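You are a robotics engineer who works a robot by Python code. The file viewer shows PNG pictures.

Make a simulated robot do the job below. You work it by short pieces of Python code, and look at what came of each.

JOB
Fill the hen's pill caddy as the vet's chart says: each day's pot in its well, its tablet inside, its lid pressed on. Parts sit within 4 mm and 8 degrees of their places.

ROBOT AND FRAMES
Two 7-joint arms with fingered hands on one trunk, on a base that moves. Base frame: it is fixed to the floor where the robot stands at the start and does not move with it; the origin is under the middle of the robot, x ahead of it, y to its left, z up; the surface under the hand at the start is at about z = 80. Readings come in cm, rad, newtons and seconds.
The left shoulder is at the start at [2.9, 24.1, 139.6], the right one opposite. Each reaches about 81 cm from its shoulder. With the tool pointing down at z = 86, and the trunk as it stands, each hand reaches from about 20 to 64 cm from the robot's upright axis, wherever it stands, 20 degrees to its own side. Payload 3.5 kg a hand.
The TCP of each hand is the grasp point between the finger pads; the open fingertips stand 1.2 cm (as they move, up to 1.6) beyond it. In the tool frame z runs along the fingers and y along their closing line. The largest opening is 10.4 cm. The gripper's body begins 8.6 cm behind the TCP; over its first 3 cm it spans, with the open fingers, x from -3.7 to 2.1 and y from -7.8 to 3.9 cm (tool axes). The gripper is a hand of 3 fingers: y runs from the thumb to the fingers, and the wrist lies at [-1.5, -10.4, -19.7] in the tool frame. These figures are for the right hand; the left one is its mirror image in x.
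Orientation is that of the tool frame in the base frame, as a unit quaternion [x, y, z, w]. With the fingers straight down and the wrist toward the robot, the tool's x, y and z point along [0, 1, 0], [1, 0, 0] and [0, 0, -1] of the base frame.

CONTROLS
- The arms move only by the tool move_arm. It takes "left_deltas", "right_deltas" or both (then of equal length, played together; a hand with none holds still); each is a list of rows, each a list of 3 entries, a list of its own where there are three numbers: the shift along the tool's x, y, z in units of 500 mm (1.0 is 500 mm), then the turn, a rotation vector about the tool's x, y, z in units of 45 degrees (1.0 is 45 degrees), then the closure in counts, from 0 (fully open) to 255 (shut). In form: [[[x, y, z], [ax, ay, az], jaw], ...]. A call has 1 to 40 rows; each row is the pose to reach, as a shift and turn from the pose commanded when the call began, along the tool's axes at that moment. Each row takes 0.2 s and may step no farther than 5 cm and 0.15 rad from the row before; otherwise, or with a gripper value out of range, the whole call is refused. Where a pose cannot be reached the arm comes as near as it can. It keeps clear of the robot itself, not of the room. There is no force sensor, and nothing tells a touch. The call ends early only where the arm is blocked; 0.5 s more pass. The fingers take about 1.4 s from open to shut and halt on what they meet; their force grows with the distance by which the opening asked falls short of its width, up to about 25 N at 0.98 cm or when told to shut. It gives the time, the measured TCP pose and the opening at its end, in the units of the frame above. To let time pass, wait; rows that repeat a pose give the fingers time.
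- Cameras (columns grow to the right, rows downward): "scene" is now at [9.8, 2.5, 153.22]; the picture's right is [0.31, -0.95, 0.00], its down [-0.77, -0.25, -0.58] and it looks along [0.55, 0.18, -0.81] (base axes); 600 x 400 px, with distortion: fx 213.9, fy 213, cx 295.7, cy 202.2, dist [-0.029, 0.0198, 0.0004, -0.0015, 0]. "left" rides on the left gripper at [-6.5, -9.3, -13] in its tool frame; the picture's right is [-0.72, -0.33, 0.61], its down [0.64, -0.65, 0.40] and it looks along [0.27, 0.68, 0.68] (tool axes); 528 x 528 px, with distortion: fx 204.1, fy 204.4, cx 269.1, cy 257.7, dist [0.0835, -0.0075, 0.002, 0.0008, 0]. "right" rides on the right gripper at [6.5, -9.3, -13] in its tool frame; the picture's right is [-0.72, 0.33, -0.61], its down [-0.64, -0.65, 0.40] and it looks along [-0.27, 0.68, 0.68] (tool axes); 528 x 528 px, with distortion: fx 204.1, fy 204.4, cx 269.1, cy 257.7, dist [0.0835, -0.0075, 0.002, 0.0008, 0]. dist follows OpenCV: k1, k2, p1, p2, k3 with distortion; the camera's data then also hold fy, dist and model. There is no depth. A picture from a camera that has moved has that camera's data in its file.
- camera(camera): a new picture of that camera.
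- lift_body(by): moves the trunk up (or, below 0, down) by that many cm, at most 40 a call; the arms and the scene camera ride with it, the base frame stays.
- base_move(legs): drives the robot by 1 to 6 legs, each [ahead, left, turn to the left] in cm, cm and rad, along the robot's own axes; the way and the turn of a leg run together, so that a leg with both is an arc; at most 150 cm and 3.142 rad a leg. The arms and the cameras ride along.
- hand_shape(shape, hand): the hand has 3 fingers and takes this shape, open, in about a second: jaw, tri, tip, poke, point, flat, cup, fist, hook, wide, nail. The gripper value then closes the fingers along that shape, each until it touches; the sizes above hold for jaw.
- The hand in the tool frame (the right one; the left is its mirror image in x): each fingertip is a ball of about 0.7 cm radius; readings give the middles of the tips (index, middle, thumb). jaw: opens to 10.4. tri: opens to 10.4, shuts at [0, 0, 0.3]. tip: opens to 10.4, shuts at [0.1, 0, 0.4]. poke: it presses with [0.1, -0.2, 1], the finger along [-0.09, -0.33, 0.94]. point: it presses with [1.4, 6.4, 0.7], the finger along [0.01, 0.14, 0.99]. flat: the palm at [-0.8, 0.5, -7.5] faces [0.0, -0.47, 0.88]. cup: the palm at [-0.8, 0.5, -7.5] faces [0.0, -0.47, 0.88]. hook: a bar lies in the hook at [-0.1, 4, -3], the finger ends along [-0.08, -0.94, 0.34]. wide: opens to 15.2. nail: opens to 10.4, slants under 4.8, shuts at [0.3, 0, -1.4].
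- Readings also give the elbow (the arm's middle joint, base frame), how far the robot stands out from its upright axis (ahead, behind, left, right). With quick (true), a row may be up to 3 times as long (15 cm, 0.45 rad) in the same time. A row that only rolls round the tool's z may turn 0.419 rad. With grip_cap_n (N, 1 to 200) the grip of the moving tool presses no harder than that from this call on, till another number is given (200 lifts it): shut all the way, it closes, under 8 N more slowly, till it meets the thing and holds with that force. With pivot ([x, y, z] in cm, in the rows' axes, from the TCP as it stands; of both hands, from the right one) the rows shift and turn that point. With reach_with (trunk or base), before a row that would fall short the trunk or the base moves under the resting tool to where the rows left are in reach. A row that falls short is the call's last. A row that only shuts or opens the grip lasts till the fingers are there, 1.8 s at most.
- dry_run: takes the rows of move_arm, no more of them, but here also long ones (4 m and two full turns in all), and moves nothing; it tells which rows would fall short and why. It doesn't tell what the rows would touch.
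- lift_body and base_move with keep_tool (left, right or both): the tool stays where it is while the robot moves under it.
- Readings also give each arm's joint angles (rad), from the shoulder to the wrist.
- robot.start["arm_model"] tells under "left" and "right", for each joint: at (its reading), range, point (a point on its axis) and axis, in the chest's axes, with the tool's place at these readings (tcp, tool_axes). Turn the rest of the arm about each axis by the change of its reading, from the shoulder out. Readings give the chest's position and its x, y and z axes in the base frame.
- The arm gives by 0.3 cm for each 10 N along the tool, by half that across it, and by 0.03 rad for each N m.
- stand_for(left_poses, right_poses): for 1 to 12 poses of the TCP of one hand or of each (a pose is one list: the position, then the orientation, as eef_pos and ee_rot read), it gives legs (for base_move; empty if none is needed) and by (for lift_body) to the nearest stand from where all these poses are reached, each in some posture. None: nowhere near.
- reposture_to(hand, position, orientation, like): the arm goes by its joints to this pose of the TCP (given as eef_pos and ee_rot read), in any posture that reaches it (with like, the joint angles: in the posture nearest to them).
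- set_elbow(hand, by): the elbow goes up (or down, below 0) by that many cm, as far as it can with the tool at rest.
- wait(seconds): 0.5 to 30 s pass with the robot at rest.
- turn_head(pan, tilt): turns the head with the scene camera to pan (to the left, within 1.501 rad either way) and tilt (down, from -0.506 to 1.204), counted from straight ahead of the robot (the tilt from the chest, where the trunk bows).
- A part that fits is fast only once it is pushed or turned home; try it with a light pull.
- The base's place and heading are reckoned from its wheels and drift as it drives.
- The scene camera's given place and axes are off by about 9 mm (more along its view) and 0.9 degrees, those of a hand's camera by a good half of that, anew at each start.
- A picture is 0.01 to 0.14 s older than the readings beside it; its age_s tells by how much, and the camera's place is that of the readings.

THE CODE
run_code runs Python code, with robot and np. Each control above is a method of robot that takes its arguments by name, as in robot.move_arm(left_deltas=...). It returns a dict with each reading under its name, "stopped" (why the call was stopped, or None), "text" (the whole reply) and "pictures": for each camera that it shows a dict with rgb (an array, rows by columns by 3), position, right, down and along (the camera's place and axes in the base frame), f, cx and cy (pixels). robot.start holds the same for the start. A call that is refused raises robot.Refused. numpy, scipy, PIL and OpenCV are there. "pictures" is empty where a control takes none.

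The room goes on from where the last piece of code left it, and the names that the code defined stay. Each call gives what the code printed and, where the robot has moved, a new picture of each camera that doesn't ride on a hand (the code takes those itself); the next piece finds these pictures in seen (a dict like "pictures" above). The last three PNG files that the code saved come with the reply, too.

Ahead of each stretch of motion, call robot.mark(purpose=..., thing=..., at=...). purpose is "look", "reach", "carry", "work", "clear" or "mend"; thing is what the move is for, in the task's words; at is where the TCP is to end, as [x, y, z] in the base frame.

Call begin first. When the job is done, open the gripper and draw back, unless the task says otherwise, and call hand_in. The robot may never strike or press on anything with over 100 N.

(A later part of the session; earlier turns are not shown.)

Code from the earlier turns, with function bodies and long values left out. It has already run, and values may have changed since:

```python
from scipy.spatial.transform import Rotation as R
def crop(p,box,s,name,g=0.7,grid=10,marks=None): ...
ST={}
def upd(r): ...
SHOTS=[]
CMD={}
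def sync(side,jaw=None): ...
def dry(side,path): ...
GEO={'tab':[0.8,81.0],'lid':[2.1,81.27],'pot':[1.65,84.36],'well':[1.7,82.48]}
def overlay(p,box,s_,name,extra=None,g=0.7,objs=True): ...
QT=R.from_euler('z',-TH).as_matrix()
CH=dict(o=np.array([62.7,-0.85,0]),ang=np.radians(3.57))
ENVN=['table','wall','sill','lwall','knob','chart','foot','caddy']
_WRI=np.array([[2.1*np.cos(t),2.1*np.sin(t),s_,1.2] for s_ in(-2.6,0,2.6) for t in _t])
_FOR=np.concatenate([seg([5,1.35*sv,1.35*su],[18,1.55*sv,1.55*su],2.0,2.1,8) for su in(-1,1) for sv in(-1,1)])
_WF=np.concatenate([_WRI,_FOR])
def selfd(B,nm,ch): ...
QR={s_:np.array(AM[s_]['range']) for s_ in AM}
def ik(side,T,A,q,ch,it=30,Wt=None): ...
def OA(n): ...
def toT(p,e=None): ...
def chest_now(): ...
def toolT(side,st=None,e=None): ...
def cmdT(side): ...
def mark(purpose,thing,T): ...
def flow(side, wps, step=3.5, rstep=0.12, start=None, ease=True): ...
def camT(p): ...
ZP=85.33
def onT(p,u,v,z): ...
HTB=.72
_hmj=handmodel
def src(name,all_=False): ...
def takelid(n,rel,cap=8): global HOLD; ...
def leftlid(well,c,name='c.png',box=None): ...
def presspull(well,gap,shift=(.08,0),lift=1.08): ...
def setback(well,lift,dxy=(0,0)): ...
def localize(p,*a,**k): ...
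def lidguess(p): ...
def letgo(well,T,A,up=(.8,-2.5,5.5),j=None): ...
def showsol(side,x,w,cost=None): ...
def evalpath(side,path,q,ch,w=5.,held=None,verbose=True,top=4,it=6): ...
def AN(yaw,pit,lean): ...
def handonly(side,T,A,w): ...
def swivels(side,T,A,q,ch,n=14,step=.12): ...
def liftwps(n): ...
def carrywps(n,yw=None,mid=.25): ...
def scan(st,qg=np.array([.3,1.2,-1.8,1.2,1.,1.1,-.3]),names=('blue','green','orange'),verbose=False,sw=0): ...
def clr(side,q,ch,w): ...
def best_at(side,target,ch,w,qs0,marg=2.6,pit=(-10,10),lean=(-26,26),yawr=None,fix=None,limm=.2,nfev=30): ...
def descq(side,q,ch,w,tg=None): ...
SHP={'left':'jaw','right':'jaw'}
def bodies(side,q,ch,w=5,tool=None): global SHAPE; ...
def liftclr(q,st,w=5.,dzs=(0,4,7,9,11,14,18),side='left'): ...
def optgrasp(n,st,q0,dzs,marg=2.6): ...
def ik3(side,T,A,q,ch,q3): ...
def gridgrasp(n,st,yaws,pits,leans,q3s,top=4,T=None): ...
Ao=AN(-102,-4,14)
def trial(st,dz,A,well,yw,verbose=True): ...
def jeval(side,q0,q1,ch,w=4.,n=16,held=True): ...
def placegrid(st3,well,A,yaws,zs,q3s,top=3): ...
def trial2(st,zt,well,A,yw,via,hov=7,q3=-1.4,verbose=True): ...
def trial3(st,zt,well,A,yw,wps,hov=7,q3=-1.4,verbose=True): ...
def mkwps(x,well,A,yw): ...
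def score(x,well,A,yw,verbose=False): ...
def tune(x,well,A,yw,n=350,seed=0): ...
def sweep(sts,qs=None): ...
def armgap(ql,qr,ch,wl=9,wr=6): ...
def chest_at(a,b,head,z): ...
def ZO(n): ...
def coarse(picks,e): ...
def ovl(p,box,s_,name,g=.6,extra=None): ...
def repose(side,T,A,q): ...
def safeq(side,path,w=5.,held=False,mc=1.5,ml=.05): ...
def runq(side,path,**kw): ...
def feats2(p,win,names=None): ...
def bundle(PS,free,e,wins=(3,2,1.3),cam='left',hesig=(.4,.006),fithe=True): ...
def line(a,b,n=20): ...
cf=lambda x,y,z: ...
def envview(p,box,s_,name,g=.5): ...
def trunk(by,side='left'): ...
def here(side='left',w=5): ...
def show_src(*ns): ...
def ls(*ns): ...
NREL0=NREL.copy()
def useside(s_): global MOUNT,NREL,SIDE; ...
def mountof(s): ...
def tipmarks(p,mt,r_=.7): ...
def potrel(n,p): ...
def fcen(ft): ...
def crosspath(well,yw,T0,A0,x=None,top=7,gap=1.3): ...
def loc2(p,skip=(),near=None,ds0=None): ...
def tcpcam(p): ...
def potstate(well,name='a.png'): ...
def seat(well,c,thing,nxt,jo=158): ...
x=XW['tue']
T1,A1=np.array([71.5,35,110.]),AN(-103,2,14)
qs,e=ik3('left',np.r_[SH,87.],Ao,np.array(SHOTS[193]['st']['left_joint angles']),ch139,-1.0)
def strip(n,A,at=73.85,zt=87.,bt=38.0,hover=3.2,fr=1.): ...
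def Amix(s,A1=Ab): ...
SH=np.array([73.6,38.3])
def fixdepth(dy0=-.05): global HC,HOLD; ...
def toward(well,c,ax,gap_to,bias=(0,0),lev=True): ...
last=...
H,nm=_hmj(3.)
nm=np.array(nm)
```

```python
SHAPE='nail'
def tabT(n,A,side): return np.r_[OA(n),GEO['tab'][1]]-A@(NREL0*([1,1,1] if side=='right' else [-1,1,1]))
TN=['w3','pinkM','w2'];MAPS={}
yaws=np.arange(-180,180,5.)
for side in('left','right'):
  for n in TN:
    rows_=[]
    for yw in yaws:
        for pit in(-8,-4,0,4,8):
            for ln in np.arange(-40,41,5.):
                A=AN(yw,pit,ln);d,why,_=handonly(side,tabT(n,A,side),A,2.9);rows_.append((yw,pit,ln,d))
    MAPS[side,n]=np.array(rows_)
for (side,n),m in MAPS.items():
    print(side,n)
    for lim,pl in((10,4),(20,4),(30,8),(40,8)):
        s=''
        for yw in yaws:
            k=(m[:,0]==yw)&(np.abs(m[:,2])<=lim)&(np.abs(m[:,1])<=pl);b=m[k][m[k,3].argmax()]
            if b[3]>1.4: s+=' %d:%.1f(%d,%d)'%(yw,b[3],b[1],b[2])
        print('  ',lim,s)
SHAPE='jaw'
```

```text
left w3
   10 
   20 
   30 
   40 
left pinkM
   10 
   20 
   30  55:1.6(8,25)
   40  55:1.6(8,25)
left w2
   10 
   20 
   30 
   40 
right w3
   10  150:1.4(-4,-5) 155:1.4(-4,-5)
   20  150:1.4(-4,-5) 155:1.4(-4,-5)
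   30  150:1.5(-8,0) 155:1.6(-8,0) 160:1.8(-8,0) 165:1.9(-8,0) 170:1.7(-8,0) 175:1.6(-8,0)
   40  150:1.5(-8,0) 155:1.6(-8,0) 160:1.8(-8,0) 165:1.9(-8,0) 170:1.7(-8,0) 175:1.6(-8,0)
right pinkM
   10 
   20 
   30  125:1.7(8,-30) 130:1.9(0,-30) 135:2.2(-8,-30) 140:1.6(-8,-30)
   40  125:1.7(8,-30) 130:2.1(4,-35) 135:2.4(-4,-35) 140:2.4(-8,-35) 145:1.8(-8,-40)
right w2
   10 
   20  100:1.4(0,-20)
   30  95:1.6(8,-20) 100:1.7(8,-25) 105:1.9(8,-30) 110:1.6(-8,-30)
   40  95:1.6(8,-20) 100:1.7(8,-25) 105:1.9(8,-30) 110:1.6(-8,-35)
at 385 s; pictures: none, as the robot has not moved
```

```python
SHP['left']='nail';SHAPE='nail'
def tabTp(P2,A,side='left'): return np.r_[P2,GEO['tab'][1]]-A@(NREL0*([1,1,1] if side=='right' else [-1,1,1]))
ch135=chest_at(19.33,9.59,-52.2,135);print(ch135[0])
import time;t0=time.time()
for lim in(4,8,12,16):
  print('lean<=',lim)
  for b in(42,41,40,39,38,37,36,35):
    s='%d '%b
    for a in(70,71,72,73,74,75):
        best=(-9,)
        for yw in(-115,-110,-105,-100,-95,-90,-85):
            for ln in(lim-4,lim):
                for pit in(2,):
                    A=AN(yw,pit,ln);d,why,_=handonly('left',tabTp((a,b),A),A,2.9)
                    if d>best[0]: best=(d,yw,ln)
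        s+=' %4.1f(%d,%2d)'%best
    print(s)
SHAPE='jaw';print(time.time()-t0)
```

```text
[ 20.2    8.47 135.  ]
lean<= 4
42  -1.1(-105, 0) -1.1(-105, 0) -1.1(-105, 0) -1.5(-105, 4) -1.5(-105, 4) -1.7(-100, 4)
41  -0.1(-105, 0) -0.1(-105, 0) -0.5(-105, 4) -0.5(-105, 4) -0.7(-100, 4) -0.9(-95, 4)
40   0.3(-100, 0)  0.5(-105, 4)  0.5(-105, 4)  0.3(-100, 4)  0.1(-95, 4)  0.0(-90, 4)
39   1.0(-90, 0)  1.2(-95, 0)  1.3(-100, 4)  1.1(-95, 4)  1.0(-90, 4)  1.0(-85, 4)
38   1.4(-85, 0)  2.0(-90, 0)  2.1(-95, 4)  2.0(-90, 4)  2.0(-85, 4)  1.1(-85, 4)
37   1.1(-90, 0)  1.6(-95, 0)  2.4(-95, 4)  2.1(-90, 4)  1.7(-85, 4)  1.1(-85, 4)
36   0.5(-95, 0)  1.5(-95, 0)  1.7(-95, 4)  1.4(-90, 4)  1.3(-90, 4)  1.1(-85, 4)
35   0.1(-95, 0)  1.0(-100, 0)  1.4(-100, 4)  1.4(-95, 4)  1.3(-90, 4)  1.1(-85, 4)
lean<= 8
42  -1.5(-105, 4) -1.5(-105, 4) -1.5(-105, 4) -1.5(-105, 4) -1.5(-105, 4) -1.7(-100, 4)
41  -0.5(-105, 4) -0.5(-105, 4) -0.5(-105, 4) -0.5(-105, 4) -0.7(-100, 4) -0.9(-85, 8)
40   0.2(-100, 4)  0.5(-105, 4)  0.5(-105, 4)  0.3(-100, 4)  0.1(-85, 8)  0.1(-85, 8)
39   1.0(-85, 8)  1.1(-85, 8)  1.3(-100, 4)  1.1(-85, 8)  1.1(-85, 8)  1.1(-85, 8)
38   1.2(-85, 4)  1.9(-90, 4)  2.1(-95, 4)  2.0(-90, 8)  2.0(-90, 8)  1.9(-85, 8)
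37   0.9(-90, 4)  1.4(-95, 4)  2.4(-95, 4)  2.6(-95, 8)  2.2(-90, 8)  1.9(-85, 8)
36   0.4(-95, 4)  1.1(-95, 4)  1.8(-100, 8)  2.0(-95, 8)  1.6(-90, 8)  1.4(-90, 8)
35  -0.1(-100, 4)  0.9(-100, 4)  1.7(-100, 8)  1.7(-100, 8)  1.6(-95, 8)  1.4(-90, 8)
lean<= 12
42  -1.8(-85,12) -1.8(-85,12) -1.8(-85,12) -1.8(-85,12) -1.8(-85,12) -1.8(-85,12)
41  -0.8(-85,12) -0.8(-85,12) -0.8(-85,12) -0.8(-85,12) -0.8(-85,12) -0.8(-85,12)
40   0.2(-85,12)  0.2(-85,12)  0.2(-85,12)  0.2(-85,12)  0.2(-85,12)  0.2(-85,12)
39   1.0(-85, 8)  1.2(-85,12)  1.2(-85,12)  1.2(-85,12)  1.2(-85,12)  1.2(-85,12)
38   1.0(-85, 8)  1.7(-90, 8)  2.0(-90,12)  2.0(-90,12)  2.0(-90,12)  2.0(-85,12)
37   0.7(-90, 8)  1.3(-95, 8)  2.2(-95, 8)  2.6(-95, 8)  2.8(-95,12)  2.3(-90,12)
36   0.2(-95, 8)  0.9(-95,12)  1.8(-100, 8)  2.5(-100,12)  2.2(-95,12)  1.9(-90,12)
35  -0.0(-95,12)  0.7(-100, 8)  1.7(-100, 8)  2.0(-100,12)  1.9(-100,12)  1.8(-95,12)
lean<= 16
42  -1.6(-85,16) -1.6(-85,16) -1.6(-85,16) -1.6(-85,16) -1.6(-85,16) -1.6(-85,16)
41  -0.6(-85,16) -0.6(-85,16) -0.6(-85,16) -0.6(-85,16) -0.6(-85,16) -0.6(-85,16)
40   0.4(-85,16)  0.4(-85,16)  0.4(-85,16)  0.4(-85,16)  0.4(-85,16)  0.4(-85,16)
39   0.8(-85,12)  1.2(-85,12)  1.4(-85,16)  1.4(-85,16)  1.4(-85,16)  1.4(-85,16)
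38   0.7(-85,12)  1.5(-90,12)  2.0(-90,12)  2.0(-90,16)  2.0(-90,16)  2.0(-85,12)
37   0.5(-90,12)  1.2(-90,12)  2.0(-95,12)  2.6(-100,12)  2.8(-95,12)  2.7(-95,16)
36   0.1(-95,12)  0.9(-95,12)  1.6(-100,12)  2.5(-100,12)  3.0(-100,16)  2.6(-95,16)
35  -0.0(-95,12)  0.6(-100,12)  1.2(-100,12)  2.0(-100,12)  2.4(-100,16)  2.1(-100,16)
2.6479249000549316
at 385 s; pictures: none, as the robot has not moved
```

```python
ls('envview','line')
tags=[(i,s['cam'],s.get('tag')) for i,s in enumerate(SHOTS) if i>=184];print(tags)
def lines3(segs,n=40): return np.concatenate([np.linspace(a,b,n) for a,b in segs])
segs=[((79.8,55,70),(79.8,55,110)),((45.6,52.9,80.16),(78.7,52.9,80.16)),((78.7,30,80.16),(78.7,52.9,80.16)),((48,55,80.16),(79.8,55,80.16)),((48,55,99),(79.8,55,99))]
def envo(s,name,sc=2,segs=segs):
    X=lines3(segs);o,M=camT(s);Y=(X-o)@M;k=(Y[:,2]>1)&(np.abs(Y[:,:2]/Y[:,2:]).max(1)<1.6);overlay(s,(0,0,528,528),sc,name,extra=X[k]@QT,objs=False,g=.6)
i1=[i for i,c,t in tags if t=='in shaft' and c=='left'][0];i2=[i for i,c,t in tags if t=='mon placed'][0];i3=[i for i,c,t in tags if t=='blue up'][0]
envo(SHOTS[i1],'a.png');envo(SHOTS[i2],'b.png');envo(SHOTS[i3],'c.png')
```

```text
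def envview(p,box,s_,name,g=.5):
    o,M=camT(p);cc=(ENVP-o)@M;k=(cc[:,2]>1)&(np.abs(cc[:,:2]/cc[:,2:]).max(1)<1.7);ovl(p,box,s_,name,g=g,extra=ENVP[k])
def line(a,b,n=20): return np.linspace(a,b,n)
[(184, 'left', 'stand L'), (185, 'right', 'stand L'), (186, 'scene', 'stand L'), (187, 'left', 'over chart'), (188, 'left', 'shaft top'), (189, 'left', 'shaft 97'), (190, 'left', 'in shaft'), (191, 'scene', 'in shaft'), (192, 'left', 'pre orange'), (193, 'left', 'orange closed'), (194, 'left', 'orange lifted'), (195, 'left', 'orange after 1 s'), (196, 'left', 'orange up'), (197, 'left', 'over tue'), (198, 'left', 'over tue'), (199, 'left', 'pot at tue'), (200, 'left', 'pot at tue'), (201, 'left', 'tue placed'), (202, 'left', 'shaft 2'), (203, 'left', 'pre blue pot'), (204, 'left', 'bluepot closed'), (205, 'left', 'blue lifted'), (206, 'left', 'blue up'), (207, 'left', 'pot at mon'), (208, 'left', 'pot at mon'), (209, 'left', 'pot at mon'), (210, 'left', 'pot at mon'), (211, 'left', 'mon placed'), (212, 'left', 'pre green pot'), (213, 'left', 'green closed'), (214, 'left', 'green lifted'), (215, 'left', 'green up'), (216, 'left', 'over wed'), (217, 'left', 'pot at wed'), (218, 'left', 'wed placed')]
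at 385 s; pictures: a.png, b.png, c.png
```

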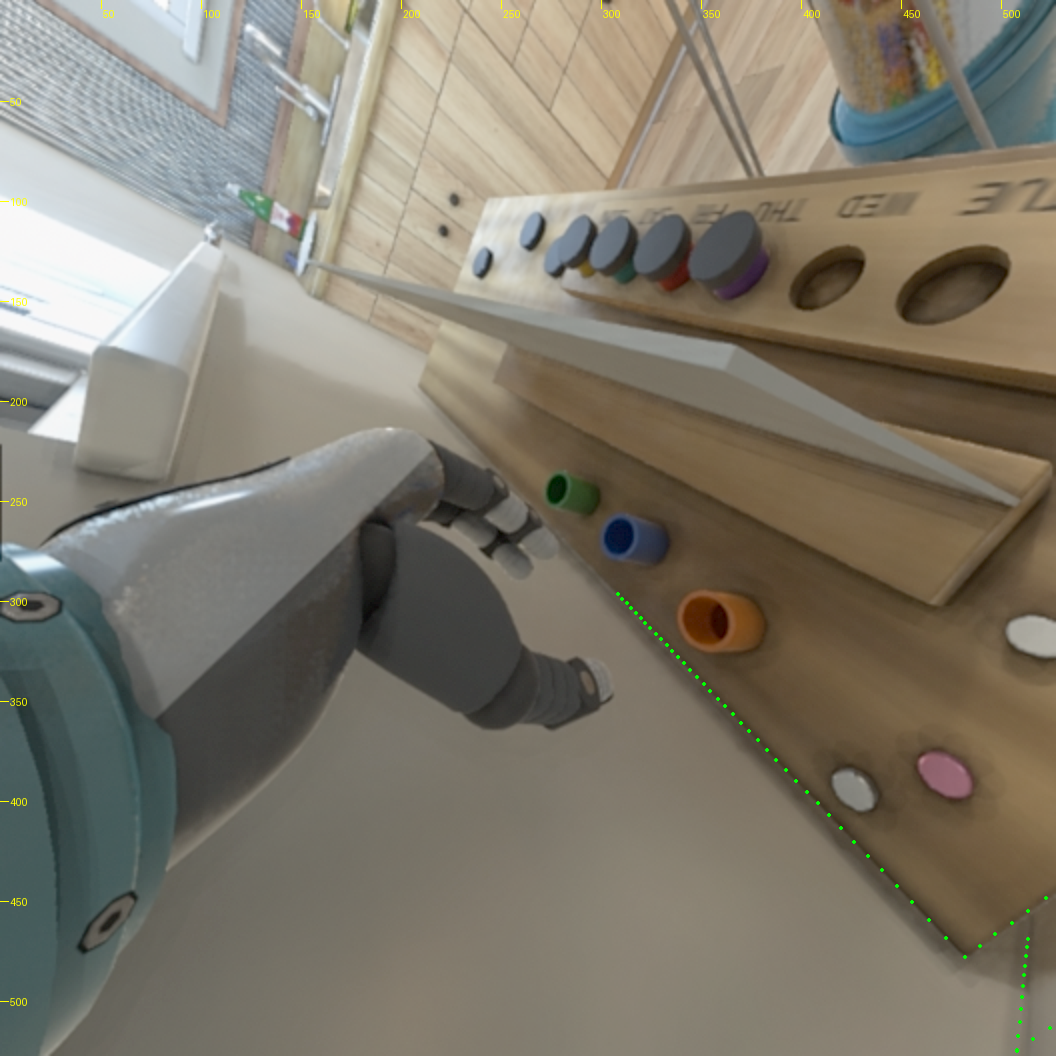

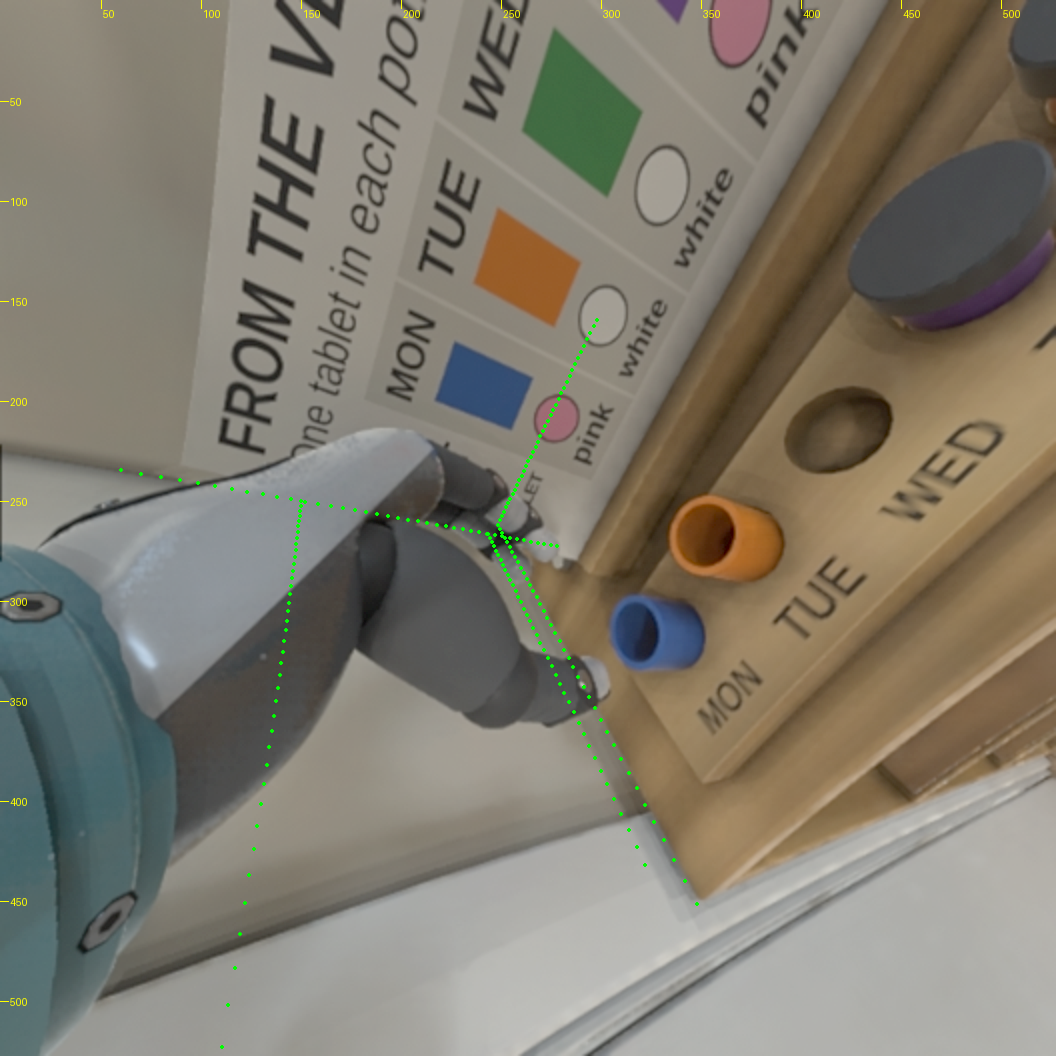

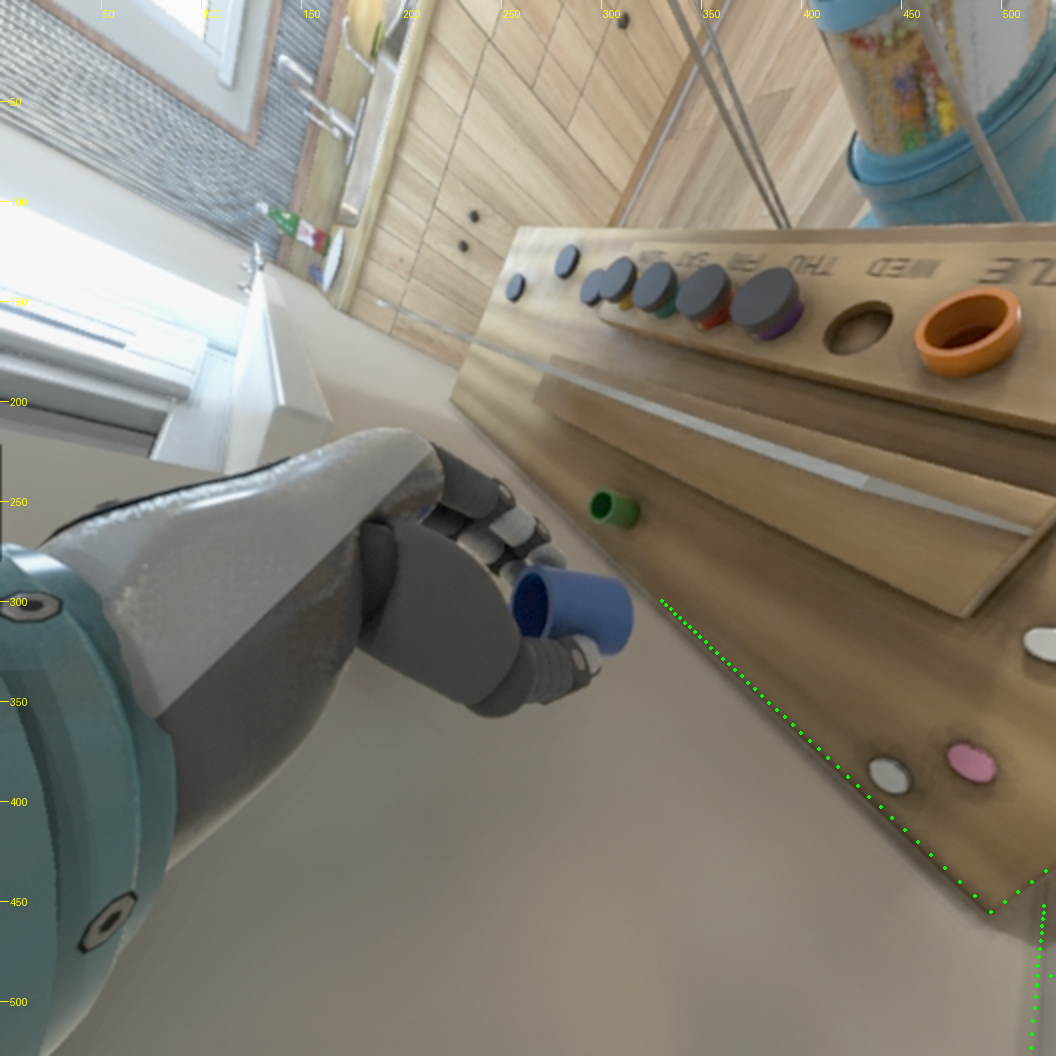

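```python
def rayT(s,u,v):
    o=camT(s)[0];X=onT(s,u,v,o[2]-10);d=X-o;return o,d/np.linalg.norm(d)
s=SHOTS[211];crop(s,(20,380,380,528),3,'a.png',g=.6,grid=20)
for uv in((300,411),(200,441),(120,469),(300,414),(200,448),(120,476)):
    o,d=rayT(s,*uv);print(uv,[(o+d*(bb-o[1])/d[1]).round(1) for bb in(55.2,53.6)])
s=SHOTS[218];overlay(s,(0,0,528,528),2,'b.png',objs=False,g=.6)
```

```text
(300, 411) [array([50.3, 55.2, 81.8]), array([49.8, 53.6, 83.2])]
(200, 441) [array([50.4, 55.2, 93.4]), array([49.9, 53.6, 94. ])]
(120, 469) [array([50.4, 55.2, 98.9]), array([49.8, 53.6, 99.1])]
(300, 414) [array([50.1, 55.2, 81.9]), array([49.6, 53.6, 83.3])]
(200, 448) [array([50. , 55.2, 93.5]), array([49.4, 53.6, 94. ])]
(120, 476) [array([50. , 55.2, 98.9]), array([49.5, 53.6, 99.1])]
at 385 s; pictures: a.png, b.png
```

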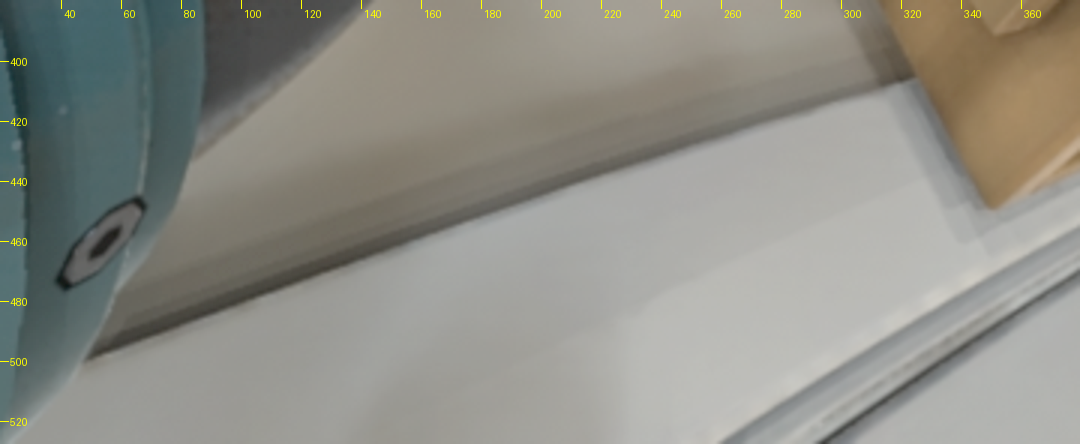

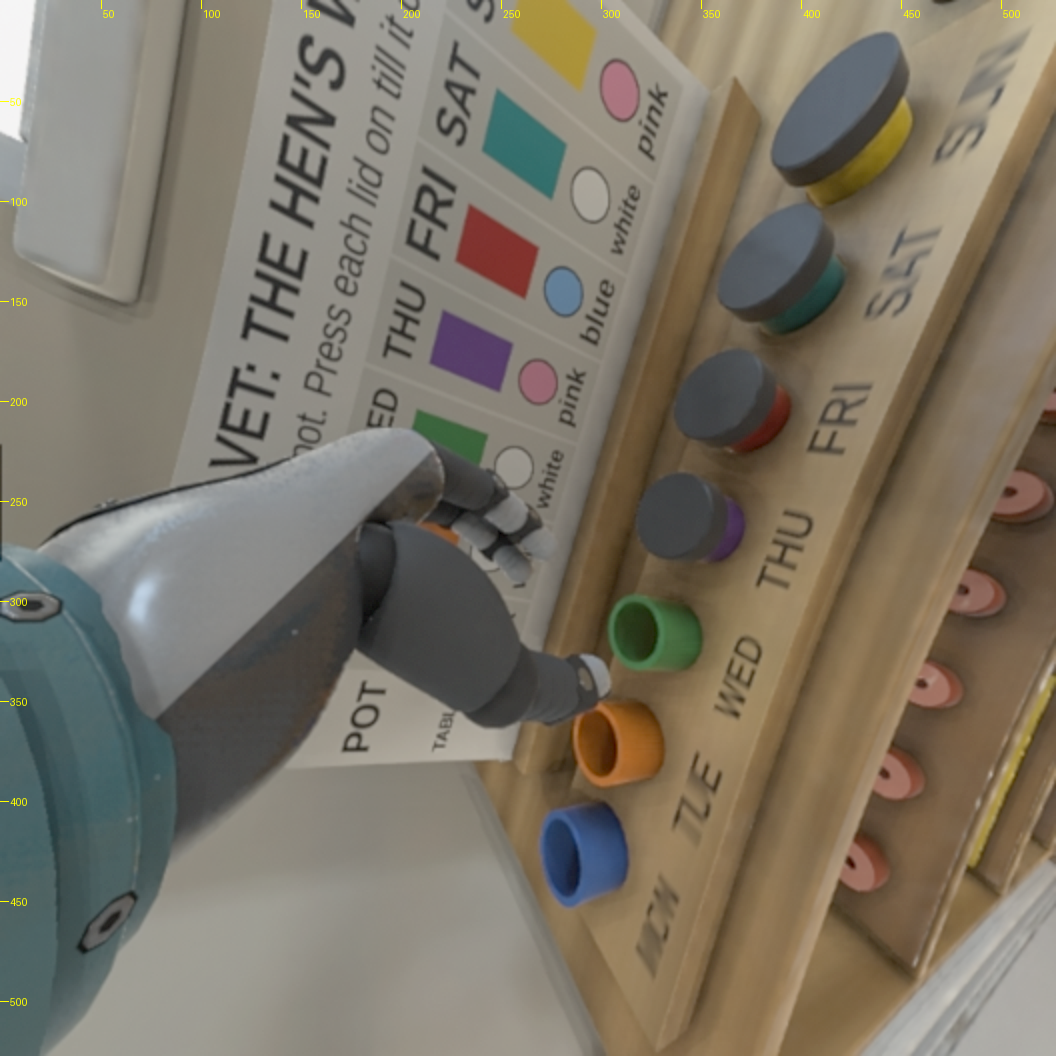

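```python
t=src('envd')[-1][1].replace("np.where(P_[:,0]<48,54.0,55.0)-P_[:,1]","np.minimum(55.1-P_[:,1],boxd(P_,[-60,53.6,0],[50.2,70,220]))");exec(t,globals())
SHAPE='nail'
for side,yr in(('left',np.arange(-30,41,2.5)),('right',np.arange(0,91,2.5))):
    out=[]
    for yw in yr:
        for pit in(-4,-1,2,5):
            for ln in np.arange(-30,31,2.5):
                A=AN(yw,pit,ln);d,why,D=handonly(side,tabTp(OA('w3'),A,side),A,2.9);out.append((round(d,2),yw,pit,ln,why,D.min(0).round(1)[[3,5,6]]))
    out.sort(key=lambda a:-a[0]);print(side);print(*out[:10],sep='\n')
SHAPE='jaw'
```

```text
left
(np.float64(1.41), np.float64(5.0), -4, np.float64(-2.5), 'thumb-chart', array([1.5, 1.4, 1.5]))
(np.float64(1.37), np.float64(5.0), -1, np.float64(-2.5), 'thumb-chart', array([1.6, 1.4, 1.5]))
(np.float64(1.36), np.float64(7.5), 2, np.float64(-5.0), 'wrist-lwall', array([1.4, 1.4, 1.4]))
(np.float64(1.35), np.float64(0.0), -4, np.float64(0.0), 'palm-chart', array([1.5, 1.3, 1.7]))
(np.float64(1.33), np.float64(5.0), 2, np.float64(-2.5), 'thumb-chart', array([1.7, 1.3, 1.4]))
(np.float64(1.31), np.float64(5.0), 5, np.float64(-2.5), 'thumb-chart', array([1.6, 1.3, 1.4]))
(np.float64(1.29), np.float64(0.0), -1, np.float64(0.0), 'palm-chart', array([1.5, 1.3, 1.7]))
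(np.float64(1.28), np.float64(0.0), 2, np.float64(0.0), 'thumb-chart', array([1.5, 1.3, 1.7]))
(np.float64(1.27), np.float64(7.5), 5, np.float64(-5.0), 'wrist-lwall', array([1.3, 1.4, 1.4]))
(np.float64(1.26), np.float64(0.0), 5, np.float64(0.0), 'palm-chart', array([1.5, 1.3, 1.7]))
right
(np.float64(0.61), np.float64(22.5), -1, np.float64(-15.0), 'flange-chart', array([0.7, 0.6, 1. ]))
(np.float64(0.6), np.float64(27.5), 5, np.float64(-17.5), 'cam-lwall', array([0.6, 0.8, 0.7]))
(np.float64(0.58), np.float64(30.0), -4, np.float64(-20.0), 'thumb-foot', array([0.6, 0.7, 0.6]))
(np.float64(0.57), np.float64(27.5), -1, np.float64(-17.5), 'cam-lwall', array([0.6, 0.7, 0.7]))
(np.float64(0.55), np.float64(25.0), -4, np.float64(-17.5), 'flange-chart', array([0.7, 0.6, 0.9]))
(np.float64(0.54), np.float64(30.0), -1, np.float64(-20.0), 'cam-lwall', array([0.5, 0.9, 0.6]))
(np.float64(0.54), np.float64(30.0), 2, np.float64(-20.0), 'thumb-foot', array([0.6, 1.1, 0.5]))
(np.float64(0.53), np.float64(30.0), 5, np.float64(-20.0), 'thumb-foot', array([0.8, 1.1, 0.5]))
(np.float64(0.52), np.float64(25.0), 2, np.float64(-15.0), 'cam-lwall', array([0.5, 0.6, 0.8]))
(np.float64(0.51), np.float64(27.5), 2, np.float64(-17.5), 'cam-lwall', array([0.5, 0.8, 0.7]))
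at 385 s; pictures: none, as the robot has not moved
```

```python
A3=AN(5,1,-2.5);T3=tabTp(OA('w3'),A3);print(T3);qn=np.array(ST['left_joint angles'])
for st in((19.33,9.59,-52.2,150),(19.33,9.59,-52.2,146),(19.33,9.59,-52.2,140),(19.33,9.59,-35,146),(19.33,9.59,-20,144),(19.33,9.59,0,140),(19.33,5,0,135)):
    ch=chest_at(*st)
    for q3 in(-.6,-.9,-1.2,-1.5,-1.8):
        q,e=ik3('left',T3,A3,qn,ch,q3)
        if e<1e-3:
            D,nm,_,_,pts,B=clr('left',q,ch,2.9);big=np.isin(nm,['forearm','elbow','upper']);k=np.unravel_index(D[big].argmin(),D[big].shape);kw=nm=='wrist'
            print(st,q3,q.round(2),'el',pts[3].round(0),'big',nm[big][k[0]],ENVN[k[1]],D[big].min().round(1),'wrist',D[kw].min(0).round(1)[[3,4,5]],'self',selfd(B,nm,ch).min().round(1))
```

```text
[65.91 48.06 79.29]
(19.33, 9.59, -52.2, 146) -0.6 [-0.55  0.75 -0.6   0.7   1.56  0.47  0.39] el [ 49.  43. 125.] big forearm lwall 2.2 wrist [ 1.3 11.   6.4] self 14.3
(19.33, 9.59, -52.2, 146) -0.9 [-0.47  0.81 -0.9   0.7   1.79  0.56  0.41] el [ 50.  42. 125.] big forearm lwall 2.6 wrist [ 1.3 11.   6.4] self 14.9
(19.33, 9.59, -52.2, 146) -1.2 [-0.37  0.85 -1.2   0.7   1.97  0.64  0.46] el [ 52.  41. 125.] big forearm lwall 3.1 wrist [ 1.3 10.9  6.5] self 15.2
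(19.33, 9.59, -52.2, 146) -1.5 [-0.26  0.86 -1.5   0.7   2.14  0.71  0.52] el [ 53.  40. 125.] big forearm lwall 3.4 wrist [ 1.2 10.8  6.6] self 15.4
(19.33, 9.59, -52.2, 146) -1.8 [-0.15  0.86 -1.8   0.7   2.3   0.78  0.59] el [ 54.  39. 125.] big forearm lwall 3.7 wrist [ 1.2 10.7  6.7] self 15.3
(19.33, 9.59, -52.2, 140) -0.6 [-0.82  1.   -0.6   1.16  2.02  0.61  0.1 ] el [ 52.  46. 126.] big elbow lwall 1.5 wrist [ 1.8 11.2  5.9] self 17.0
(19.33, 9.59, -52.2, 140) -0.9 [-0.67  1.08 -0.9   1.16  2.12  0.71  0.19] el [ 55.  45. 126.] big forearm lwall 2.6 wrist [ 1.6 11.2  6. ] self 17.6
(19.33, 9.59, -52.2, 140) -1.2 [-0.5   1.12 -1.2   1.16  2.2   0.79  0.27] el [ 56.  44. 126.] big forearm lwall 2.8 wrist [ 1.5 11.2  6.2] self 17.9
(19.33, 9.59, -52.2, 140) -1.5 [-0.31  1.14 -1.5   1.16  2.28  0.86  0.35] el [ 58.  42. 126.] big forearm lwall 3.1 wrist [ 1.4 11.   6.3] self 18.0
(19.33, 9.59, -52.2, 140) -1.8 [-0.12  1.13 -1.8   1.16  2.36  0.93  0.42] el [ 59.  40. 125.] big forearm lwall 3.4 wrist [ 1.3 10.9  6.4] self 18.0
(19.33, 9.59, -35, 146) -0.6 [-0.28  0.81 -0.6   0.81  1.68  0.24 -0.07] el [ 44.  47. 124.] big elbow lwall -0.6 wrist [ 1.5 11.   5.7] self 15.1
(19.33, 9.59, -35, 146) -0.9 [-0.18  0.88 -0.9   0.81  1.84  0.34 -0.01] el [ 46.  47. 125.] big elbow lwall -0.5 wrist [ 1.6 11.   5.8] self 15.7
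(19.33, 9.59, -35, 146) -1.2 [-0.06  0.92 -1.2   0.81  1.97  0.43  0.07] el [ 47.  47. 126.] big elbow lwall -0.0 wrist [ 1.8 11.2  5.9] self 16.0
(19.33, 9.59, -35, 146) -1.5 [ 0.07  0.94 -1.5   0.81  2.09  0.51  0.16] el [ 49.  46. 126.] big elbow lwall 1.0 wrist [ 1.7 11.2  6.1] self 16.2
(19.33, 9.59, -35, 146) -1.8 [ 0.2   0.93 -1.8   0.81  2.2   0.58  0.25] el [ 51.  45. 126.] big forearm lwall 2.4 wrist [ 1.5 11.2  6.2] self 16.1
(19.33, 9.59, -20, 144) -0.6 [-0.01  0.77 -0.6   0.9   2.88  0.12 -1.58] el [ 38.  50. 121.] big elbow lwall -2.0 wrist [ 2.  10.   5.7] self 14.6
(19.33, 9.59, -20, 144) -0.9 [ 0.09  0.85 -0.9   0.9   2.41  0.17 -0.88] el [ 40.  50. 123.] big elbow lwall -2.5 wrist [ 1.2 10.1  5.6] self 15.4
(19.33, 9.59, -20, 144) -1.2 [ 0.21  0.9  -1.2   0.9   2.28  0.25 -0.54] el [ 42.  50. 124.] big elbow lwall -2.6 wrist [ 1.1 10.4  5.6] self 15.8
(19.33, 9.59, -20, 144) -1.5 [ 0.35  0.92 -1.5   0.9   2.26  0.32 -0.32] el [ 44.  50. 125.] big elbow lwall -2.2 wrist [ 1.2 10.6  5.6] self 16.0
(19.33, 9.59, -20, 144) -1.8 [ 0.49  0.91 -1.8   0.9   2.28  0.39 -0.15] el [ 46.  49. 125.] big elbow lwall -1.6 wrist [ 1.4 10.8  5.7] self 15.9
(19.33, 9.59, 0, 140) -0.6 [ 0.34  0.55 -0.6   0.87  3.8   0.34 -2.91] el [ 33.  48. 116.] big elbow knob -2.3 wrist [ 1.6 11.2  6.1] self 11.8
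(19.33, 9.59, 0, 140) -0.9 [ 0.43  0.64 -0.9   0.87  3.74  0.27 -2.59] el [ 34.  50. 117.] big elbow lwall -2.0 wrist [ 1.2 10.7  6.7] self 12.7
(19.33, 9.59, 0, 140) -1.2 [ 0.54  0.69 -1.2   0.87  3.57  0.21 -2.19] el [ 35.  51. 119.] big elbow lwall -2.8 wrist [ 1.2 10.3  6.7] self 13.3
(19.33, 9.59, 0, 140) -1.5 [ 0.67  0.71 -1.5   0.87  3.28  0.18 -1.66] el [ 37.  51. 120.] big elbow lwall -3.2 wrist [ 1.9 10.   5.8] self 13.5
(19.33, 9.59, 0, 140) -1.8 [ 0.79  0.7  -1.8   0.87  2.92  0.19 -1.09] el [ 39.  51. 122.] big elbow lwall -3.1 wrist [ 1.5 10.   5.6] self 13.5
(19.33, 5, 0, 135) -0.6 [ 0.31  0.76 -0.6   1.09  3.91  0.43 -2.89] el [ 31.  49. 113.] big elbow knob -3.9 wrist [ 1.5 11.2  6.2] self 14.4
(19.33, 5, 0, 135) -0.9 [ 0.43  0.85 -0.9   1.09  3.88  0.34 -2.63] el [ 33.  50. 115.] big elbow lwall -2.4 wrist [ 1.2 10.8  6.6] self 15.3
(19.33, 5, 0, 135) -1.2 [ 0.57  0.9  -1.2   1.09  3.77  0.26 -2.32] el [ 34.  51. 117.] big elbow lwall -3.1 wrist [ 1.1 10.4  6.8] self 15.8
(19.33, 5, 0, 135) -1.5 [ 0.73  0.92 -1.5   1.09  3.54  0.21 -1.91] el [ 36.  51. 119.] big elbow lwall -3.4 wrist [ 1.5 10.1  6.2] self 16.0
(19.33, 5, 0, 135) -1.8 [ 0.89  0.91 -1.8   1.09  3.18  0.18 -1.37] el [ 38.  51. 121.] big elbow lwall -3.3 wrist [ 1.9 10.   5.6] self 16.0
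at 385 s; pictures: none, as the robot has not moved
```

```python
def dropT(well,A,gap=.12): return np.r_[OA('p_'+well),ZP+gap+HTB]-A@(NREL0*[-1,1,1])
def posq(T,A,ch,q3s=(-.9,-1.2,-1.5,-1.8),w=2.9,q0=None,tag=''):
    for q3 in q3s:
        q,e=ik3('left',T,A,qn if q0 is None else q0,ch,q3)
        if e<1e-3: print(tag,q3,descq('left',q,ch,w),'self %.1f'%selfd(*bodies('left',q,ch,w)[:2],ch).min())
        else: print(tag,q3,'no')
ch143=chest_at(19.33,9.59,-52.2,143)
posq(*toolT('left'),ch143,q3s=(-.5,-.8,-1.1,-1.4),tag='now')
for well,yw,ln in(('wed',-20,-2.5),('tue',-5,-2.5),('tue',-20,-2.5),('tue',5,-2.5)):
    A=AN(yw,1,ln);posq(dropT(well,A),A,ch143,q3s=(-1.1,-1.5),tag='%s %d'%(well,yw))
for zc in(156,150,143):
  for well,yw,ln in(('mon',0,10),('mon',10,10),('wed',-30,10)):
    A=AN(yw,2,ln);posq(dropT(well,A),A,chest_at(19.33,9.59,-52.2,zc),q3s=(-1.0,-1.5),tag='%d %s %d'%(zc,well,yw))
for zc in(156,150,144,138):
    ch=chest_at(19.33,9.59,-52.2,zc)
    for q3 in(-1.5,-1.9):
        A=AN(-25,2,10);q,e=ik3('left',np.r_[SH,92],Ao,qs,ch,q3);pa=flow('left',[(np.r_[SH,102],Ao,255),(T1+[0,0,-2],A1,255),(x[0:3]+[0,0,-2],AN(*x[3:6]),255),(x[6:9],AN(*x[9:12]),255),(dropT('wed',A,6),A,255),(dropT('wed',A),A,255)],start=(np.r_[SH,92],Ao,255));print(zc,q3,round(e,2),end=' ');evalpath('left',pa,q,ch,w=1.5)
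```

```text
now -0.5 ang [-27.   1.  17.] q [-1.    0.92 -0.5   2.1   2.33  1.21 -1.35] el [ 49.  49. 131.] [('elbow-lwall', 0.1), ('index-chart', 6.6)] self 9.4
now -0.8 ang [-27.   1.  17.] q [-0.79  1.07 -0.8   2.1   2.39  1.35 -1.2 ] el [ 54.  46. 130.] [('elbow-lwall', 2.6), ('index-chart', 6.6)] self 9.4
now -1.1 ang [-27.   1.  17.] q [-0.56  1.15 -1.1   2.1   2.44  1.44 -1.09] el [ 57.  44. 130.] [('elbow-lwall', 5.7), ('index-chart', 6.6)] self 9.4
now -1.4 ang [-27.   1.  17.] q [-0.3   1.18 -1.4   2.1   2.49  1.51 -1.  ] el [ 59.  42. 129.] [('index-chart', 6.6), ('elbow-lwall', 7.7)] self 9.4
wed -20 -1.1 ang [-20.   1.  -2.] q [-0.57  1.09 -1.1   1.74  2.2   1.07 -0.5 ] el [ 55.  44. 129.] [('index-chart', 4.3), ('index-foot', 4.5)] self 15.0
wed -20 -1.5 ang [-20.   1.  -3.] q [-0.26  1.13 -1.5   1.74  2.27  1.19 -0.4 ] el [ 58.  42. 128.] [('index-chart', 4.3), ('index-foot', 4.5)] self 15.0
tue -5 -1.1 ang [-5.  1. -2.] q [-0.64  1.08 -1.1   1.67  2.27  1.14 -0.27] el [ 54.  45. 129.] [('wrist-knob', 2.5), ('index-chart', 3.4)] self 17.2
tue -5 -1.5 ang [-5.  1. -2.] q [-0.35  1.12 -1.5   1.67  2.36  1.26 -0.16] el [ 57.  42. 128.] [('wrist-knob', 2.4), ('index-chart', 3.4)] self 17.2
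tue -20 -1.1 ang [-20.   1.  -2.] q [-0.67  1.1  -1.1   1.61  2.06  1.06 -0.29] el [ 55.  45. 130.] [('wrist-knob', 1.5), ('elbow-lwall', 3.5)] self 17.8
tue -20 -1.5 ang [-20.   1.  -2.] q [-0.37  1.14 -1.5   1.61  2.15  1.18 -0.22] el [ 57.  43. 129.] [('wrist-knob', 1.5), ('index-chart', 3.9)] self 18.0
tue 5 -1.1 ang [ 5.  1. -2.] q [-0.62  1.07 -1.1   1.71  2.41  1.2  -0.23] el [ 54.  45. 129.] [('index-chart', 3.2), ('index-foot', 4.0)] self 16.9
tue 5 -1.5 ang [ 5.  1. -2.] q [-0.32  1.1  -1.5   1.71  2.5   1.3  -0.11] el [ 57.  42. 128.] [('index-chart', 3.2), ('index-foot', 4.0)] self 16.9
156 mon 0 -1.0 ang [-0.  2. 10.] q [-0.46  0.6  -1.    0.83  2.24  0.84 -0.29] el [ 45.  40. 132.] [('wrist-knob', 1.4), ('index-chart', 3.1)] self 12.2
156 mon 0 -1.5 ang [-0.  2. 10.] q [-0.27  0.65 -1.5   0.83  2.52  0.97 -0.13] el [ 48.  38. 131.] [('wrist-knob', 1.2), ('index-chart', 3.1)] self 12.7
156 mon 10 -1.0 ang [10.  2. 10.] q [-0.45  0.61 -1.    0.89  2.44  0.88 -0.33] el [ 45.  40. 132.] [('index-chart', 2.9), ('wrist-knob', 3.6)] self 12.3
156 mon 10 -1.5 ang [10.  2. 10.] q [-0.24  0.66 -1.5   0.89  2.7   0.98 -0.13] el [ 49.  38. 131.] [('index-chart', 2.9), ('wrist-knob', 3.3)] self 13.0
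156 wed -30 -1.0 ang [-30.   2.  10.] q [-0.4   0.62 -1.    1.    1.99  0.82 -0.65] el [ 46.  39. 131.] [('index-foot', 4.8), ('index-chart', 5.1)] self 12.4
156 wed -30 -1.5 ang [-30.   2.  10.] q [-0.18  0.68 -1.5   1.    2.26  0.99 -0.51] el [ 50.  36. 131.] [('index-foot', 4.8), ('index-chart', 5.1)] self 13.1
150 mon 0 -1.0 ang [-0.  2. 10.] q [-0.6   0.83 -1.    1.29  2.39  1.03 -0.41] el [ 49.  44. 131.] [('wrist-knob', 1.5), ('index-chart', 3.1)] self 15.1
150 mon 0 -1.5 ang [-0.  2. 10.] q [-0.32  0.89 -1.5   1.29  2.57  1.16 -0.22] el [ 53.  41. 130.] [('wrist-knob', 1.3), ('index-chart', 3.1)] self 15.7
150 mon 10 -1.0 ang [10.  2. 10.] q [-0.58  0.84 -1.    1.33  2.56  1.07 -0.4 ] el [ 49.  44. 131.] [('index-chart', 2.9), ('index-foot', 3.8)] self 15.2
150 mon 10 -1.5 ang [10.  2. 10.] q [-0.28  0.9  -1.5   1.33  2.73  1.17 -0.19] el [ 53.  41. 130.] [('index-chart', 2.9), ('wrist-knob', 3.4)] self 15.8
150 wed -30 -1.0 ang [-30.   2.  10.] q [-0.51  0.83 -1.    1.41  2.15  0.96 -0.81] el [ 50.  43. 130.] [('index-foot', 4.8), ('index-chart', 5.1)] self 15.1
150 wed -30 -1.5 ang [-30.   2.  10.] q [-0.21  0.9  -1.5   1.41  2.33  1.14 -0.65] el [ 54.  39. 129.] [('index-foot', 4.8), ('index-chart', 5.1)] self 15.7
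143 mon 0 -1.0 ang [-0.  2. 10.] q [-0.74  1.05 -1.    1.65  2.45  1.2  -0.42] el [ 53.  46. 129.] [('wrist-knob', 1.5), ('elbow-lwall', 2.6)] self 17.3
143 mon 0 -1.5 ang [-0.  2. 10.] q [-0.37  1.1  -1.5   1.65  2.57  1.32 -0.26] el [ 57.  43. 128.] [('wrist-knob', 1.3), ('index-chart', 3.1)] self 17.7
143 mon 10 -1.0 ang [10.  2. 10.] q [-0.7   1.05 -1.    1.69  2.61  1.24 -0.38] el [ 53.  46. 129.] [('index-chart', 2.9), ('elbow-lwall', 3.1)] self 17.3
143 mon 10 -1.5 ang [10.  2. 10.] q [-0.33  1.11 -1.5   1.69  2.71  1.33 -0.2 ] el [ 57.  42. 128.] [('index-chart', 2.9), ('wrist-knob', 3.4)] self 17.8
143 wed -30 -1.0 ang [-30.   2.  10.] q [-0.62  1.04 -1.    1.77  2.24  1.12 -0.88] el [ 54.  45. 128.] [('elbow-lwall', 4.0), ('index-foot', 4.8)] self 14.8
143 wed -30 -1.5 ang [-30.   2.  10.] q [-0.25  1.1  -1.5   1.77  2.34  1.28 -0.74] el [ 58.  41. 127.] [('index-foot', 4.8), ('index-chart', 5.1)] self 14.8
156 -1.5 0.02 25 [('palm-chart', (3.1, 0)), ('wrist-wall', (3.1, 1)), ('index-chart', (3.1, 1)), ('wrist-lwall', (3.3, 1))] lim 0.26 (4, 0) q6 0.83 self 12.9 ik 0.004 dq 0.43 q [-0.27  0.66 -1.29  1.02  2.23  0.95 -0.57] el [ 49.  38. 131.]
156 -1.9 0.02 25 [('palm-chart', (3.1, 0)), ('index-chart', (3.1, 1)), ('wrist-wall', (3.2, 1)), ('wrist-lwall', (3.4, 0))] lim 0.2 (4, 0) q6 0.86 self 13.0 ik 0.007 dq 0.49 q [-0.06  0.67 -1.73  1.02  2.46  1.08 -0.43] el [ 51.  35. 131.]
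150 -1.5 0.0 25 [('index-chart', (3.1, 1)), ('wrist-wall', (3.2, 0)), ('cam-chart', (3.4, 0)), ('wrist-lwall', (3.4, 0))] lim 0.42 (5, 22) q6 0.81 self 14.1 ik 0.0 dq 0.19 q [-0.14  0.89 -1.59  1.43  2.43  1.2  -0.6 ] el [ 55.  38. 129.]
150 -1.9 0.0 25 [('index-chart', (3.1, 1)), ('wrist-wall', (3.3, 0)), ('cam-chart', (3.4, 0)), ('wrist-lwall', (3.4, 3))] lim 0.28 (5, 24) q6 0.81 self 14.1 ik 0.0 dq 0.21 q [ 0.12  0.85 -2.    1.43  2.58  1.31 -0.45] el [ 57.  34. 128.]
144 -1.5 0.0 25 [('index-chart', (3.1, 1)), ('wrist-wall', (3.3, 0)), ('cam-chart', (3.4, 0)), ('cam-lwall', (3.5, 0))] lim 0.36 (4, 12) q6 0.82 self 11.8 ik 0.0 dq 0.18 q [ 0.06  1.04 -1.88  1.74  2.5   1.39 -0.58] el [ 59.  38. 126.]
144 -1.9 0.0 25 [('index-chart', (3.1, 1)), ('wrist-wall', (3.2, 2)), ('wrist-lwall', (3.2, 3)), ('cam-chart', (3.4, 0))] lim -0.22 (3, 15) q6 0.77 self 11.8 ik 0.0 dq 0.24 q [ 0.4   0.92 -2.38  1.74  2.67  1.52 -0.38] el [ 61.  32. 125.]
138 -1.5 0.0 25 [('index-chart', (3.1, 1)), ('wrist-wall', (3.3, 1)), ('cam-chart', (3.4, 0)), ('wrist-lwall', (3.4, 3))] lim 0.19 (4, 16) q6 0.84 self 10.6 ik 0.0 dq 0.18 q [ 0.28  1.16 -2.16  2.    2.51  1.54 -0.57] el [ 62.  37. 124.]
138 -1.9 0.0 25 [('upper-lwall', (-3.5, 19)), ('elbow-lwall', (-2.6, 16)), ('index-chart', (3.1, 1)), ('wrist-wall', (3.1, 2))] lim -0.64 (3, 24) q6 0.52 self 10.6 ik 0.0 dq 0.24 q [ 1.94  2.58 -3.2   2.    2.21  0.7  -1.43] el [ 38.  50. 127.]
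at 385 s; pictures: none, as the robot has not moved
```

```python
POTS_=np.array([np.r_[OA('p_'+w_),0] for w_ in('mon','tue','wed','thu','fri')])
def potd(B):
    dxy=np.linalg.norm(B[:,None,:2]-POTS_[None,:,:2],axis=2)-np.array([1.8,1.8,1.8,2.2,2.2]);dz=B[:,None,2]-85.6
    return (np.where((dxy>0)&(dz>0),np.hypot(dxy,dz),np.maximum(dxy,dz))-B[:,None,3]).min(1)
def pathclr(side,path,q,ch,w,pots=True):
    out=[];qs=[]
    for T_,A_,j in path:
        q,e=ik(side,T_,A_,q,ch,it=6);D,nm,_,_,pts,B=clr(side,q,ch,w if w is not None else widn(j));big=np.isin(nm,['forearm','elbow','upper'])*.8
        l=np.minimum(q-QR[side][:,0],QR[side][:,1]-q).min();out.append(np.r_[(D-big[:,None]).min(0),potd(B).min() if pots else 9,l*12,abs(q[5])*10,5-e*500]);qs.append(q)
    return np.array(out),np.array(qs)
CN=ENVN+['pots','lim','q6','ik']
def widn(j): return max(0,10.4*(1-j/255))
def wps_of(x,j): return [(x[i:i+3],AN(*x[i+3:i+6]),j) for i in range(0,len(x),6)]
def tunepath(side,x,start,end,q,ch,w,j,n=250,marg=2.8,seed=0,sg=(1,1,1,4,3,3),pots=True,step=3.,rstep=.12,lw=.03):
    rng=np.random.default_rng(seed);sg=np.tile(sg,len(x)//6)*1.
    def cost(x):
        pa=flow(side,wps_of(x,j)+end,start=start,step=step*.6,rstep=rstep*.6,ease=False);C,_=pathclr(side,pa,q,ch,w,pots);v=np.maximum(0,marg-C)
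        return (v.max(0)**2).sum()*2+(v**2).sum()*.25+lw*len(pa)
    b=cost(x)
    for i in range(n):
        y=x+sg*(1-.75*i/n)*rng.normal(size=len(x))*(rng.random(len(x))<.35);c_=cost(y)
        if c_<b: x,b=y,c_
    return x,b
def report(side,path,q,ch,w,pots=True):
    C,qs=pathclr(side,path,q,ch,w,pots);print(len(path),{n:(round(float(C[:,i].min()),1),int(C[:,i].argmin())) for i,n in enumerate(CN) if C[:,i].min()<4},'q',qs[-1].round(2));return C,qs
ch144=chest_at(19.33,9.59,-52.2,144);Tn,An=cmdT('left');q144,e=ik3('left',Tn,An,qn,ch144,-1.15)
H3=T3+[0,0,1.8];x0=np.array([54.5,42,90.5,-3,1,13, 59.5,48.3,86,8,1,5.])
t0=time.time();x3,b=tunepath('left',x0,(Tn,An,185),[(H3,A3,185)],q144,ch144,2.9,185,n=300);print(x3.reshape(-1,6).round(1),b,time.time()-t0)
pa=flow('left',wps_of(x3,185)+[(H3,A3,185)],start=(Tn,An,185),step=1.5,rstep=.06);C,qs_=report('left',pa,q144,ch144,2.9);print(C[:,[3,4,5,6,8]].round(1).T)
```

```text
[[ 52.3  47.4  92.5  -3.9  -3.3  15.8]
 [ 60.7  49.9  86.   15.9 -10.2   6.4]] 13.435316924945772 25.398930549621582
27 {'lwall': (1.5, 26), 'knob': (3.9, 11), 'chart': (1.3, 26), 'foot': (1.6, 26), 'lim': (3.0, 20)} q [-0.55  1.01 -1.03  1.03  2.09  0.69  0.26]
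[[ 5.2  4.9  4.7  4.5  4.4  4.2  4.1  4.   4.   3.8  3.5  3.3  3.4  3.4
   3.3  3.   2.9  2.9  2.8  2.6  2.2  2.2  2.2  2.   1.9  1.7  1.5]
 [11.9 11.  10.   9.   8.   7.   6.2  5.4  4.8  4.3  4.   3.9  4.   4.3
   4.7  5.3  5.9  6.7  7.7  8.7  9.8 10.  10.1 10.2 10.5 10.3 10.1]
 [ 6.5  6.5  6.4  6.3  6.2  6.1  6.   5.8  5.7  5.5  5.2  5.   4.8  4.3
   3.6  3.1  2.9  2.6  2.5  2.6  2.4  2.4  2.2  2.1  1.8  1.5  1.3]
 [10.3 10.4 10.6 10.7 10.8 10.8 10.9 10.9 10.9 10.9 10.8 10.8 10.8 10.4
   9.7  8.9  8.2  7.5  6.9  6.4  5.8  5.1  4.4  3.6  2.7  1.9  1.6]
 [ 6.3  6.5  6.6  6.9  6.9  7.1  7.2  7.3  7.3  7.3  7.3  7.4  7.6  7.5
   7.3  6.7  6.1  5.8  5.3  5.   4.8  4.9  5.   5.4  5.8  6.2  6.4]]
at 385 s; pictures: none, as the robot has not moved
```

```python
mark('reach','white tablet for TUE',T3)
def trunkkeep(by,side='left'):
    T0,A0=toolT(side);t_=ST['time_s'];r=upd(robot.lift_body(by=by,keep_tool=side));T1_,A1_=toolT(side)
    for s_ in('left','right'): sync(s_)
    print('trunk %.1f s'%(ST['time_s']-t_),'moved',T1_-T0,'rot',np.degrees(R.from_matrix(A1_@A0.T).as_rotvec()),'q',np.round(ST[side+'_joint angles'],2),'el',toT(ST[side+'_elbow']).round(1),'chest',chest_now()[0],r.get('stopped'));return r
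trunkkeep(-12)
r=upd(robot.hand_shape(shape='nail',hand='left'));sync('left',0);CMD['left'][2]=0;SHP['left']='nail';print(ST['left_fingertips'],ST['left_gripper_width'])
wp=[(np.array([53.3,45.5,91.8]),AN(-3,-1,14),185),(np.array([60.7,49.5,85.8]),AN(14,-6,5),185)]
pa=flow('left',wp,step=3.2,rstep=.12);C,qs_=report('left',pa,np.array(ST['left_joint angles']),chest_now(),2.9);print(dry('left',pa)[:200])
pb=flow('left',[(H3,A3,185)],start=pa[-1],step=1.5,rstep=.06);report('left',pb,qs_[-1],chest_now(),2.9);here('right')
```

```text
trunk 2.5 s moved [ 0.    0.03 -0.03] rot [ 0.02  0.01 -0.09] q [-0.31  1.15 -1.4   2.05  2.48  1.49 -0.99] el [ 58.4  41.5 129.9] chest [ 19.81   9.02 143.97] None
[[0.04, 5.72, 0.41], [0.88, -0.35, -4.21], [-0.02, -5.87, 0.23]] 9.67
10 {'lwall': (2.6, 9), 'knob': (4.0, 5), 'chart': (2.0, 7), 'lim': (3.5, 8)} q [-0.46  1.27 -1.36  1.48  2.57  0.83  0.09]
every row is in reach
left fingertips at the last pose, as now bent (base frame): [[57.9, 60.7, 85.0], [52.6, 59.0, 90.6], [47.1, 56.1, 86.3]]
6 {'lwall': (1.4, 5), 'chart': (1.3, 5), 'foot': (1.6, 5), 'lim': (4.0, 0)} q [-0.4   1.05 -1.33  1.02  2.19  0.78  0.34]
[('index-sill', 24.2), ('tip-sill', 25.2), ('middle-sill', 25.3), ('tip-chart', 25.8), ('index-chart', 25.9), ('middle-chart', 27.3)]
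at 389 s; pictures: scene
```

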